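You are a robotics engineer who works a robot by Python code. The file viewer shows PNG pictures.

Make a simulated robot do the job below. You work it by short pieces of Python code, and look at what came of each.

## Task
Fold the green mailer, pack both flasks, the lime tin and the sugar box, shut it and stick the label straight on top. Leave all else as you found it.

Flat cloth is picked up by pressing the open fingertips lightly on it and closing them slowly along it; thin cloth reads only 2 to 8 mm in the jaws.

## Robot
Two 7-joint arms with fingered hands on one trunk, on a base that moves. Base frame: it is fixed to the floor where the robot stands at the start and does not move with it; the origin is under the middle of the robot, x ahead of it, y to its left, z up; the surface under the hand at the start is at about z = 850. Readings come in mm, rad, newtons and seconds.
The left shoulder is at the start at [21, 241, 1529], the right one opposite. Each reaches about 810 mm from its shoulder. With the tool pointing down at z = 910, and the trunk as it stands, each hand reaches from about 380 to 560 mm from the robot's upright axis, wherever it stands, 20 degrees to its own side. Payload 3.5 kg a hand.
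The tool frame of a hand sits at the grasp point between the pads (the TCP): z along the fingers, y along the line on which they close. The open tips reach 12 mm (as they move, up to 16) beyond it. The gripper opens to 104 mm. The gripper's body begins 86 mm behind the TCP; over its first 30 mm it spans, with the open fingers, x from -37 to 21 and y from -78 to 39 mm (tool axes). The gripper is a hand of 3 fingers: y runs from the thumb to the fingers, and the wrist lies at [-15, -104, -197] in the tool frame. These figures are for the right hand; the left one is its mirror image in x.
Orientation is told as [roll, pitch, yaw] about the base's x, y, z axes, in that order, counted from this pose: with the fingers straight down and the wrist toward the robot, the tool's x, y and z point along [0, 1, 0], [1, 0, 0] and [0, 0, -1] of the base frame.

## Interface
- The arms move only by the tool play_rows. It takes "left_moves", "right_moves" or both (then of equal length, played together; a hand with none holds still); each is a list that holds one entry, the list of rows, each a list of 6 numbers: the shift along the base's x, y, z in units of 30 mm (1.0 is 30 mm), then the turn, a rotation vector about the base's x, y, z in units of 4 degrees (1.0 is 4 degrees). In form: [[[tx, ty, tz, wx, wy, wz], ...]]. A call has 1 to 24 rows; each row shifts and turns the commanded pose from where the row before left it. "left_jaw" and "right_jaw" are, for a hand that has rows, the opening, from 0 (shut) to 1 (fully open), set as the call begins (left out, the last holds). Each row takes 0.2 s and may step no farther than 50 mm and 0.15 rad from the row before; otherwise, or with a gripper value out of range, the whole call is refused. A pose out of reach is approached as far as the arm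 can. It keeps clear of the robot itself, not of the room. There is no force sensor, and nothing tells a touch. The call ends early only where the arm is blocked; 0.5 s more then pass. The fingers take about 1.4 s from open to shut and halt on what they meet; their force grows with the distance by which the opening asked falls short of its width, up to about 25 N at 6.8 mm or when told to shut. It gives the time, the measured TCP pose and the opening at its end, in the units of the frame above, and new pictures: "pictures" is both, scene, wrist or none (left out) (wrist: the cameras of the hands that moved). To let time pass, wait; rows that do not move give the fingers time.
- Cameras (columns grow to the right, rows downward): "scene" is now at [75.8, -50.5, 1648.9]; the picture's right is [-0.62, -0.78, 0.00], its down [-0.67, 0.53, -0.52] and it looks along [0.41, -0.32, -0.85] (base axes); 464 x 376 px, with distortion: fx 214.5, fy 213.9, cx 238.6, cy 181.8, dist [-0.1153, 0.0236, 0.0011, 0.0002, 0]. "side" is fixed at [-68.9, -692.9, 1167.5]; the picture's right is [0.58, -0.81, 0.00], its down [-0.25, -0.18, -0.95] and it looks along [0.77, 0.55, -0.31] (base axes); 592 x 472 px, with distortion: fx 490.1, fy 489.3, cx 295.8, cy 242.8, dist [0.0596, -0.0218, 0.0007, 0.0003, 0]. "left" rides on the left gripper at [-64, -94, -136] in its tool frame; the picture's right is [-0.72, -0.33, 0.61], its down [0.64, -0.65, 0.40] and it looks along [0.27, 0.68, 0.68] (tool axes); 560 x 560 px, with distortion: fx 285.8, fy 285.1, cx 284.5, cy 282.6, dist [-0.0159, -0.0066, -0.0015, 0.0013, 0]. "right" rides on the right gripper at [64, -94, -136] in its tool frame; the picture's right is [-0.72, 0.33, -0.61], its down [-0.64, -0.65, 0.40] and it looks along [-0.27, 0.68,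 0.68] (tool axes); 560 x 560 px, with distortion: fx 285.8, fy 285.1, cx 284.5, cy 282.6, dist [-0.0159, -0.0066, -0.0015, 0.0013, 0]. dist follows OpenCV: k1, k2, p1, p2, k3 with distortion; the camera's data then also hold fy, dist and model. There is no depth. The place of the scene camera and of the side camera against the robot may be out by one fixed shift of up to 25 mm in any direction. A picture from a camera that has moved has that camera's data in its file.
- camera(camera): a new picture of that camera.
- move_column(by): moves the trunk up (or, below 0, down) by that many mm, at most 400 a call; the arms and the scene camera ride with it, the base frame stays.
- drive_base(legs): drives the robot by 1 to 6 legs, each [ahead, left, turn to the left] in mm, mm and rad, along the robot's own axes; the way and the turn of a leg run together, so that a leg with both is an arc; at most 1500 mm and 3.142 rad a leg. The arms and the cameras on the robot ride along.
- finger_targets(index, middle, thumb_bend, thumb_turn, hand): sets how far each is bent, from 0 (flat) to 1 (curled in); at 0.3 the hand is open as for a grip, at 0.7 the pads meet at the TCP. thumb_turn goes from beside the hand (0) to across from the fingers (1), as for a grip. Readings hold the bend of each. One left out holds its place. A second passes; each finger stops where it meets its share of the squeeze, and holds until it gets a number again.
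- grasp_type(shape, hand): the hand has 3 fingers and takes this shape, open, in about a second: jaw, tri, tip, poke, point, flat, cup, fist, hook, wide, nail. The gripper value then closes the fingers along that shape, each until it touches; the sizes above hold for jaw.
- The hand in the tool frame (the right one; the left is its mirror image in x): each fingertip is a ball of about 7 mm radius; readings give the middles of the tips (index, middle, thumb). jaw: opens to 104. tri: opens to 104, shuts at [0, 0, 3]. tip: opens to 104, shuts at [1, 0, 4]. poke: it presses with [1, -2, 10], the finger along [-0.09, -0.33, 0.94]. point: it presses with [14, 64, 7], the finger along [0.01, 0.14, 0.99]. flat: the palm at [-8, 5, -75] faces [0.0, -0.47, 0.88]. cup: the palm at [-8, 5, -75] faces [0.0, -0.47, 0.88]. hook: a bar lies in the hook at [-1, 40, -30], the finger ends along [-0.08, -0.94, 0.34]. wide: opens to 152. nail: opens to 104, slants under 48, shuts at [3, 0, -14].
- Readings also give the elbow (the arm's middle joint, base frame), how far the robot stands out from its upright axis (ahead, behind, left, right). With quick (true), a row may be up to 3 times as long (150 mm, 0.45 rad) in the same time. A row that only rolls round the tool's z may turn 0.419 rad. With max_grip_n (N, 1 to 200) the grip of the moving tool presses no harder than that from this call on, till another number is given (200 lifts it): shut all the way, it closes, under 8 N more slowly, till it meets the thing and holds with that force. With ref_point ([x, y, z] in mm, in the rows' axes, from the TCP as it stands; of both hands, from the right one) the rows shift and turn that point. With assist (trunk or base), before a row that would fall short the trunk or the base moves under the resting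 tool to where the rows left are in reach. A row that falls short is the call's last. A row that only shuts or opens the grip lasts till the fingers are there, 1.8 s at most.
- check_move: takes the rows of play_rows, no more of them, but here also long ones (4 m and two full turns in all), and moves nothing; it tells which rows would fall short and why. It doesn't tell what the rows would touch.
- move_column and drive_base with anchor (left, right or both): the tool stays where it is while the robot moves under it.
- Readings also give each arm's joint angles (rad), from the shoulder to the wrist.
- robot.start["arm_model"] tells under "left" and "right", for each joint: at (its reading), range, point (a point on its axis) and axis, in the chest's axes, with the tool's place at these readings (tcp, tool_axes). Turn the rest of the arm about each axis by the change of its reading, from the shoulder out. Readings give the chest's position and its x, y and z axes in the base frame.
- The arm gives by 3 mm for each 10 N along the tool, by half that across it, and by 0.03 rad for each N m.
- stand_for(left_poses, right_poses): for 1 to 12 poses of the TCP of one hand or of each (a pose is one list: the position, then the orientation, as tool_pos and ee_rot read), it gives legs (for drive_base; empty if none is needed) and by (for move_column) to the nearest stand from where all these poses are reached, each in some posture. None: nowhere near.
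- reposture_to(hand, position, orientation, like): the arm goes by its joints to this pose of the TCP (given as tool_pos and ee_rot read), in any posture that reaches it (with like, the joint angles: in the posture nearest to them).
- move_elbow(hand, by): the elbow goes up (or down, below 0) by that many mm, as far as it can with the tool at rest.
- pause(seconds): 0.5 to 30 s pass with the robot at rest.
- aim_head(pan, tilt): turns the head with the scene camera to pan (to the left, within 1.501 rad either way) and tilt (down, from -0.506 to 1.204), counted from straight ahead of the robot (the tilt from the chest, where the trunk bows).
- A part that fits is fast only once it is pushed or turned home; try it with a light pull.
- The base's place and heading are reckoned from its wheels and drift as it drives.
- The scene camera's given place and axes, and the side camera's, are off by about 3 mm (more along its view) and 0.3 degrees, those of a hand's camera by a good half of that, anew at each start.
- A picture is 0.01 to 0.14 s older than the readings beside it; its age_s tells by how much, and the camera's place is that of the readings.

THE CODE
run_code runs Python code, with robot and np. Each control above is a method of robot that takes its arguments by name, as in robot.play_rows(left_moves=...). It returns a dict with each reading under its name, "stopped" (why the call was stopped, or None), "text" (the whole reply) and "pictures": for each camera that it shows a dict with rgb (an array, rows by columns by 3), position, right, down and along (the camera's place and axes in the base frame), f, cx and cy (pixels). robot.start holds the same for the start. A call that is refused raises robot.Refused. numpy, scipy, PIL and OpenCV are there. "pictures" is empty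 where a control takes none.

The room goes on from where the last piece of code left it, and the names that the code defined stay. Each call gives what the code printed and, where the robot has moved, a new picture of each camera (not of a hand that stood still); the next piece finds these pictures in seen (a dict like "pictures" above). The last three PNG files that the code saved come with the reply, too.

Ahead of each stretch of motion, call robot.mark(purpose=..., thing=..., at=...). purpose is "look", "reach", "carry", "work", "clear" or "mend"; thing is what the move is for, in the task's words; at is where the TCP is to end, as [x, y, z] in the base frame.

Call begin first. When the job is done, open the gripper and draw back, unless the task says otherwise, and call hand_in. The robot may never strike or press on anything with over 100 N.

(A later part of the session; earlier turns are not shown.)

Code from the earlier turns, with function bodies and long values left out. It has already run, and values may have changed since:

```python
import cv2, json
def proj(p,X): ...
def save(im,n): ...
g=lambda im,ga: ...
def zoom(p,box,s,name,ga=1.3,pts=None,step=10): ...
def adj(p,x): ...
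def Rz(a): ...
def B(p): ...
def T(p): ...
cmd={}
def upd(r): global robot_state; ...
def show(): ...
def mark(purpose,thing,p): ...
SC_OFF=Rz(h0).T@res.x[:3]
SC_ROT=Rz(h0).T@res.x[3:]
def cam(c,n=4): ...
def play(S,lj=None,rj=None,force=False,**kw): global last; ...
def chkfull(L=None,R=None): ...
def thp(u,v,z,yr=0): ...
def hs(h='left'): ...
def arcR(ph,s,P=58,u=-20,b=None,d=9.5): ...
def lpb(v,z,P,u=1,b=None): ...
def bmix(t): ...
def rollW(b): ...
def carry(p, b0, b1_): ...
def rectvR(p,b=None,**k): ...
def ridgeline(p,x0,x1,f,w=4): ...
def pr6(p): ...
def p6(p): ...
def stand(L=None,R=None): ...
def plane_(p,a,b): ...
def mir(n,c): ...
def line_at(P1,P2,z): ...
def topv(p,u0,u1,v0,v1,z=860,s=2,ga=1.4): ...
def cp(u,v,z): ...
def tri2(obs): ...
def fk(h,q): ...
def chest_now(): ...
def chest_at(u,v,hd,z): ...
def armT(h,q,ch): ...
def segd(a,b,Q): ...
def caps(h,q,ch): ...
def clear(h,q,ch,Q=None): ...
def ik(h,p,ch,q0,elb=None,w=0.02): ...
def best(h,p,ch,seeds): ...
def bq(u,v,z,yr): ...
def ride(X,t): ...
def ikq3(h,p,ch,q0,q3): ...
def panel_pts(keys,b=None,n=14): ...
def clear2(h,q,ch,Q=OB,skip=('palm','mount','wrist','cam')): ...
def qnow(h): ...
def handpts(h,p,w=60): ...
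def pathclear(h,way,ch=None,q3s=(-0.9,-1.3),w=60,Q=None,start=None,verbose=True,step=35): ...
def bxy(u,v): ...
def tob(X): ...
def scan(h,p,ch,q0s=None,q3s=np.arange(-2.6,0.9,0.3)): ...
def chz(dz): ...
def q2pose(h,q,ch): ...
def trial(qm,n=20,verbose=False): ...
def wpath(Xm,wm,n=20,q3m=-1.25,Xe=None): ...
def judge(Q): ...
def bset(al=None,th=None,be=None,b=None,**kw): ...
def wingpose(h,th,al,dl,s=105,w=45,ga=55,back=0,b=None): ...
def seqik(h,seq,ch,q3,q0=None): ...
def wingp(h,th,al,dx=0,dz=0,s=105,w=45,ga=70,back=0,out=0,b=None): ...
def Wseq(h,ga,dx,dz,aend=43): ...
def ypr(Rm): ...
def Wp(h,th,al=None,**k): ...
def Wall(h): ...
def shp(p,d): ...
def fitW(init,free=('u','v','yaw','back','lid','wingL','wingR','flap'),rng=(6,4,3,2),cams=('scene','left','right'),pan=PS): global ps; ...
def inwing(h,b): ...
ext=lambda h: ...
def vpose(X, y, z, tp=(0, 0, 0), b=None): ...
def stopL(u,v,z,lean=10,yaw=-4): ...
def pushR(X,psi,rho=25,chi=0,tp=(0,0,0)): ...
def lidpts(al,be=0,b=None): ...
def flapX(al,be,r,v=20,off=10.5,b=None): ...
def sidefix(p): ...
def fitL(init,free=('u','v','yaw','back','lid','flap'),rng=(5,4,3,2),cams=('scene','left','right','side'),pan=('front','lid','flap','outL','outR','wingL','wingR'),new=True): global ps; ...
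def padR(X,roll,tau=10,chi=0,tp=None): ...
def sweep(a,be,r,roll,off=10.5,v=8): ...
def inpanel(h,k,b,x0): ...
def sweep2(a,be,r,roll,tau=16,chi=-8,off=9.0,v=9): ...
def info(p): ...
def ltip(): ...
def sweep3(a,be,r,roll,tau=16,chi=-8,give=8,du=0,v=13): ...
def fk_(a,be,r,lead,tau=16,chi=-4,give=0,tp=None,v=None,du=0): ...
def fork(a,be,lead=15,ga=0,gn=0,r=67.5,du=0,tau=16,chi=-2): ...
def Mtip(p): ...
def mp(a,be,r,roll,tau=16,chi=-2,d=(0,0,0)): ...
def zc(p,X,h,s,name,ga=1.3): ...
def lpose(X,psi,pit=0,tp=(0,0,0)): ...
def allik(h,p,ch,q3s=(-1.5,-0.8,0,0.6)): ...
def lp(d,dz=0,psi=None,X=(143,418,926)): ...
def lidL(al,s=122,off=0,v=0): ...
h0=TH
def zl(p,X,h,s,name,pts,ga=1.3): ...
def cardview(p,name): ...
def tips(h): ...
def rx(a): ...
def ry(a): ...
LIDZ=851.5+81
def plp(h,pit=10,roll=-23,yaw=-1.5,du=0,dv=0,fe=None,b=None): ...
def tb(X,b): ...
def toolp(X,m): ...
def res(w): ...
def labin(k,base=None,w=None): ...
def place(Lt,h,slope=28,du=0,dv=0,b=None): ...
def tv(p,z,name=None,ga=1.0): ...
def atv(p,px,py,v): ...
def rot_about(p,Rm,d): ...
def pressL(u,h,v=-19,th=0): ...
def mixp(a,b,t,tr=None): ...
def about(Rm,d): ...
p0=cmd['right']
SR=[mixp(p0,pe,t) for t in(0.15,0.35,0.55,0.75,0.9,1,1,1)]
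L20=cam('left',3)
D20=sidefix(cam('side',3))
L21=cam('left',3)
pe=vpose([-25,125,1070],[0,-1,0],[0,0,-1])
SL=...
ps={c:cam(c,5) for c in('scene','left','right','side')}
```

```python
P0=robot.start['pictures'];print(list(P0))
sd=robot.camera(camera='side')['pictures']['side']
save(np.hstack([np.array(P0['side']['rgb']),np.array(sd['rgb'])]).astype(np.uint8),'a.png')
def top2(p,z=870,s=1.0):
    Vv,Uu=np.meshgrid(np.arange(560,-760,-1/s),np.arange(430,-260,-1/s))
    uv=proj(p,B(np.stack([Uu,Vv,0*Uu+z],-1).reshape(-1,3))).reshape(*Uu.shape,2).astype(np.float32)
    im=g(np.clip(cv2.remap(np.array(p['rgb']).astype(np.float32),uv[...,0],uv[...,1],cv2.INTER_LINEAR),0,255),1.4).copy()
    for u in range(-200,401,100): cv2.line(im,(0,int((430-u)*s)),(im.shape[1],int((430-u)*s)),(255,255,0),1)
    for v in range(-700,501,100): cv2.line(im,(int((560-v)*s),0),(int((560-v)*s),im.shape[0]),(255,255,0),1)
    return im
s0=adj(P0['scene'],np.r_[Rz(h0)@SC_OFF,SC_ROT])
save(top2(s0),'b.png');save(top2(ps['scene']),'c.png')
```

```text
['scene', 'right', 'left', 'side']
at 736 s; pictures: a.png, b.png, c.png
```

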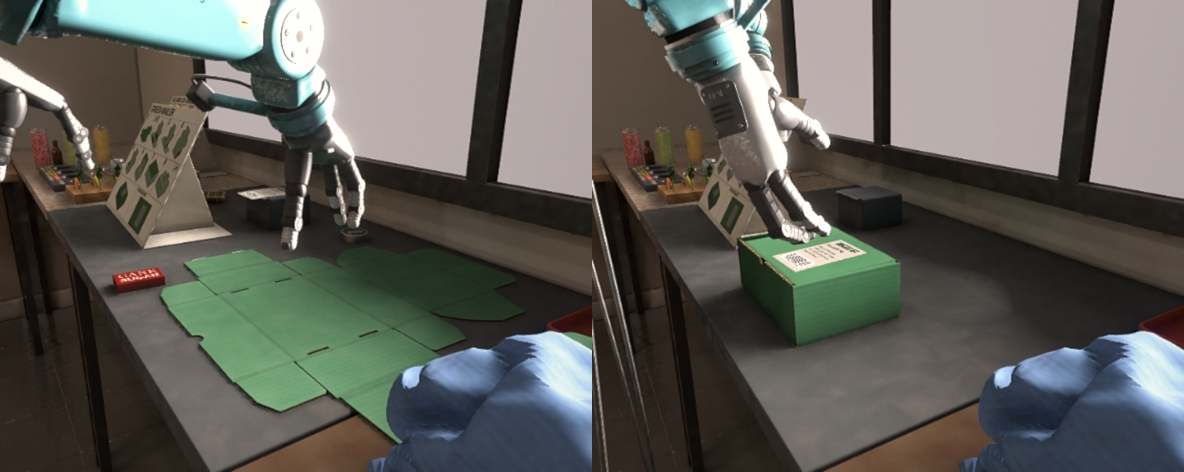

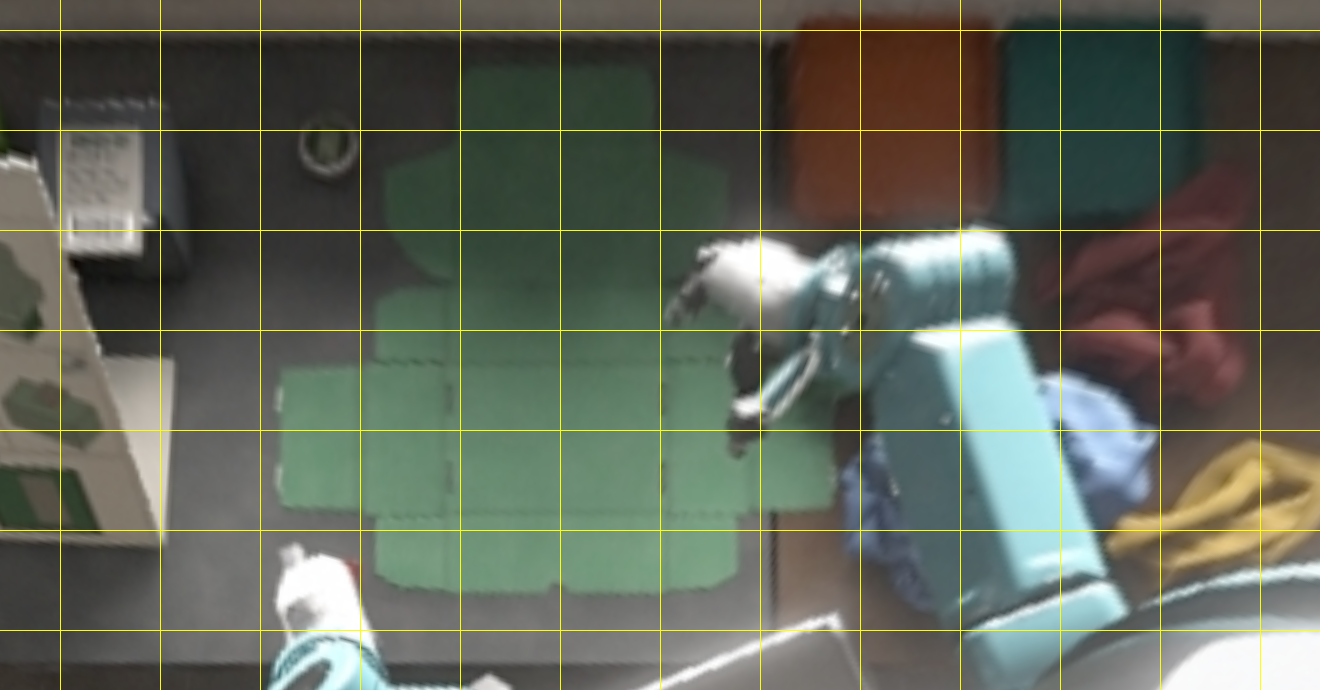

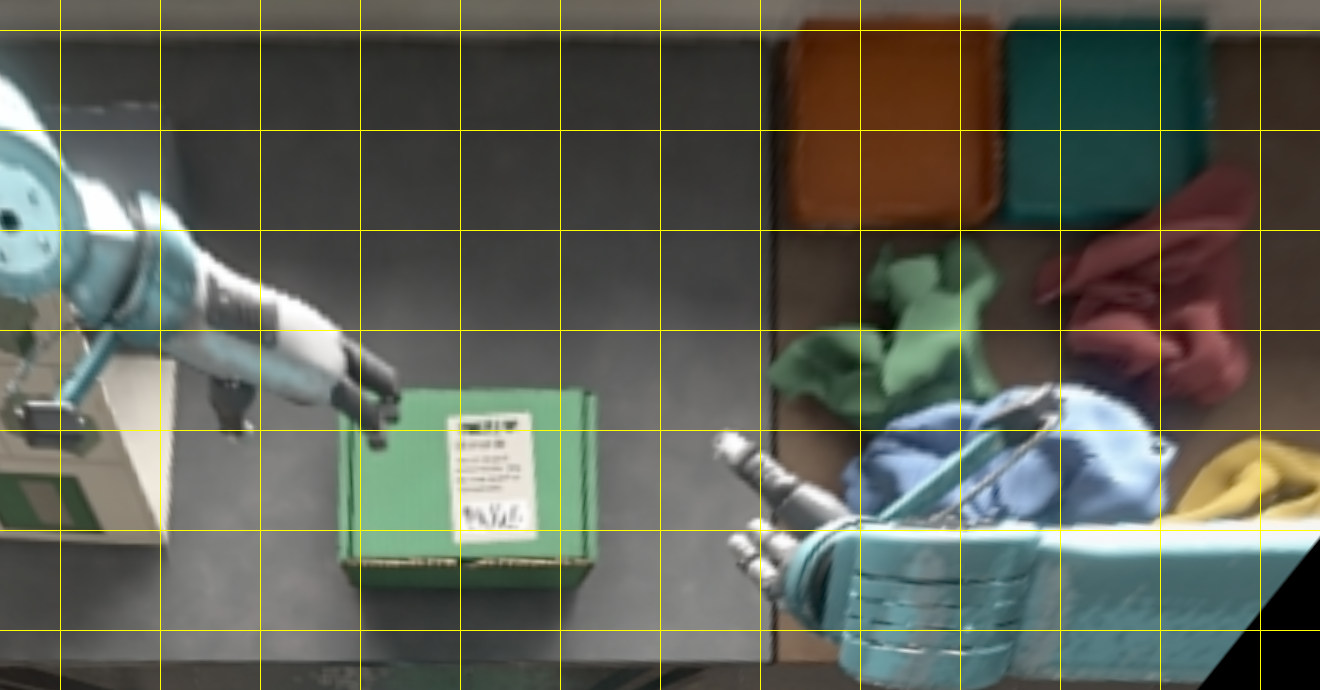

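```python
cands=[]
for n,v in list(globals().items()):
    if isinstance(v,dict) and 'rgb' in v and 'position' in v:
        try:
            q=proj(v,B(np.array([[90,-330,865.]])))[0];d=(B(np.array([90,-330,865.]))-v['position'])@np.array(v['along']);H,W=v['rgb'].shape[:2]
            if d>0 and 20<q[0]<W-20 and 20<q[1]<H-20: cands.append((n,np.round(T(v['position'])).tolist()))
        except Exception as e: pass
print(cands[:40])
def top3(p,z=865,s=1.6):
    Vv,Uu=np.meshgrid(np.arange(-150,-550,-1/s),np.arange(300,-80,-1/s))
    uv=proj(p,B(np.stack([Uu,Vv,0*Uu+z],-1).reshape(-1,3))).reshape(*Uu.shape,2).astype(np.float32)
    im=g(np.clip(cv2.remap(np.array(p['rgb']).astype(np.float32),uv[...,0],uv[...,1],cv2.INTER_LINEAR),0,255),1.4).copy()
    for u in range(-50,301,50): cv2.line(im,(0,int((300-u)*s)),(im.shape[1],int((300-u)*s)),(255,255,0),1)
    for v in range(-550,-149,50): cv2.line(im,(int((-150-v)*s),0),(int((-150-v)*s),im.shape[0]),(255,255,0),1)
    return im
save(np.hstack([top3(P0['right']),top3(ps['right'])]),'a.png')
```

```text
[('S1', [-337.0, 91.0, 1583.0]), ('R0', [-153.0, -83.0, 1144.0]), ('s1', [-387.0, 44.0, 1436.0]), ('s2', [-386.0, 44.0, 1436.0]), ('SDc', [-350.0, -543.0, 1166.0]), ('L1', [-127.0, 291.0, 1173.0]), ('L2', [-248.0, 621.0, 1173.0]), ('S2', [-276.0, 304.0, 1582.0]), ('S2c', [-327.0, 7.0, 1436.0]), ('ll', [-385.0, 177.0, 953.0]), ('sd2', [-350.0, -543.0, 1166.0]), ('r0', [-153.0, -83.0, 1144.0]), ('sc', [-387.0, 44.0, 1436.0]), ('CL1', [-328.0, 8.0, 1435.0]), ('Lc', [-164.0, 148.0, 1022.0]), ('R1', [-96.0, -221.0, 1149.0]), ('p1', [-274.0, 324.0, 974.0]), ('p_before', [-270.0, 311.0, 993.0]), ('pnow', [-276.0, 322.0, 972.0]), ('p_', [-276.0, 322.0, 972.0]), ('p2', [-299.0, 308.0, 983.0]), ('s0', [-457.0, 106.0, 1651.0]), ('lf', [-299.0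, 308.0, 983.0]), ('pl0', [-303.0, 316.0, 947.0]), ('pl1', [-304.0, 317.0, 946.0]), ('pl2', [-303.0, 315.0, 944.0]), ('l0', [-301.0, 318.0, 944.0]), ('l1', [-303.0, 318.0, 944.0]), ('l2', [-304.0, 320.0, 950.0]), ('l3', [-308.0, 322.0, 946.0]), ('s3', [-386.0, 44.0, 1436.0]), ('l4', [-308.0, 322.0, 944.0]), ('s4', [-387.0, 44.0, 1436.0]), ('l5', [-307.0, 322.0, 944.0]), ('l6', [-307.0, 322.0, 944.0]), ('l7', [-307.0, 324.0, 945.0]), ('l8', [-308.0, 323.0, 953.0]), ('l9', [-308.0, 323.0, 944.0]), ('sdc', [-350.0, -543.0, 1166.0]), ('D', [-350.0, -540.0, 1166.0])]
at 736 s; pictures: a.png
```

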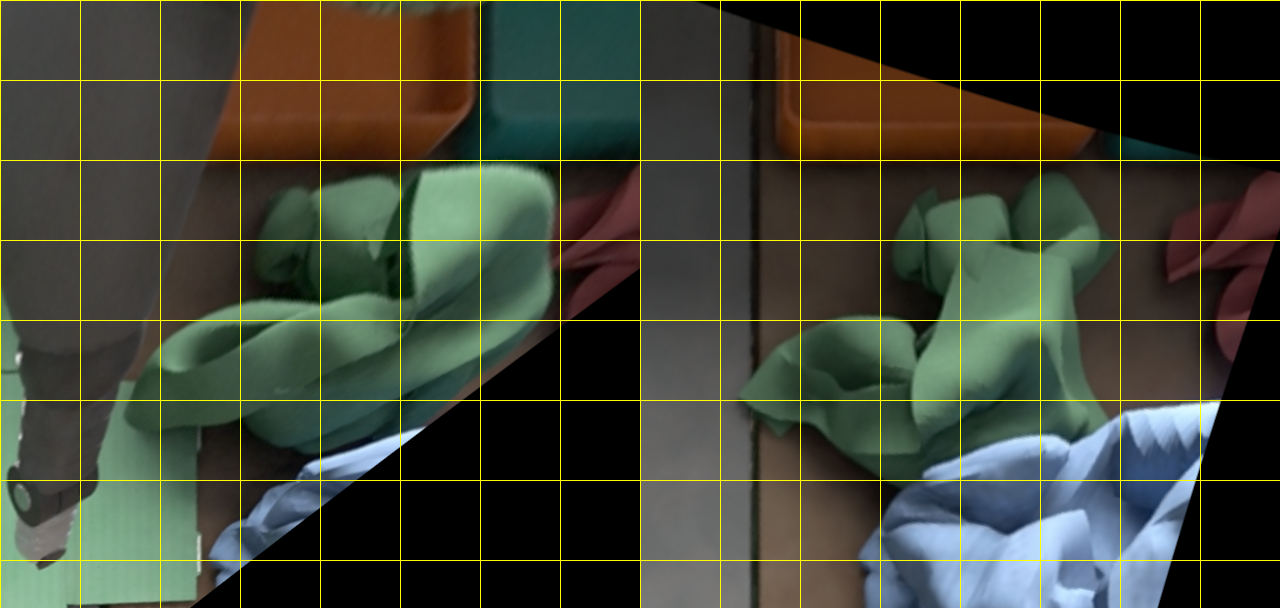

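Request:
hand_in()

```text
Handed in.
```

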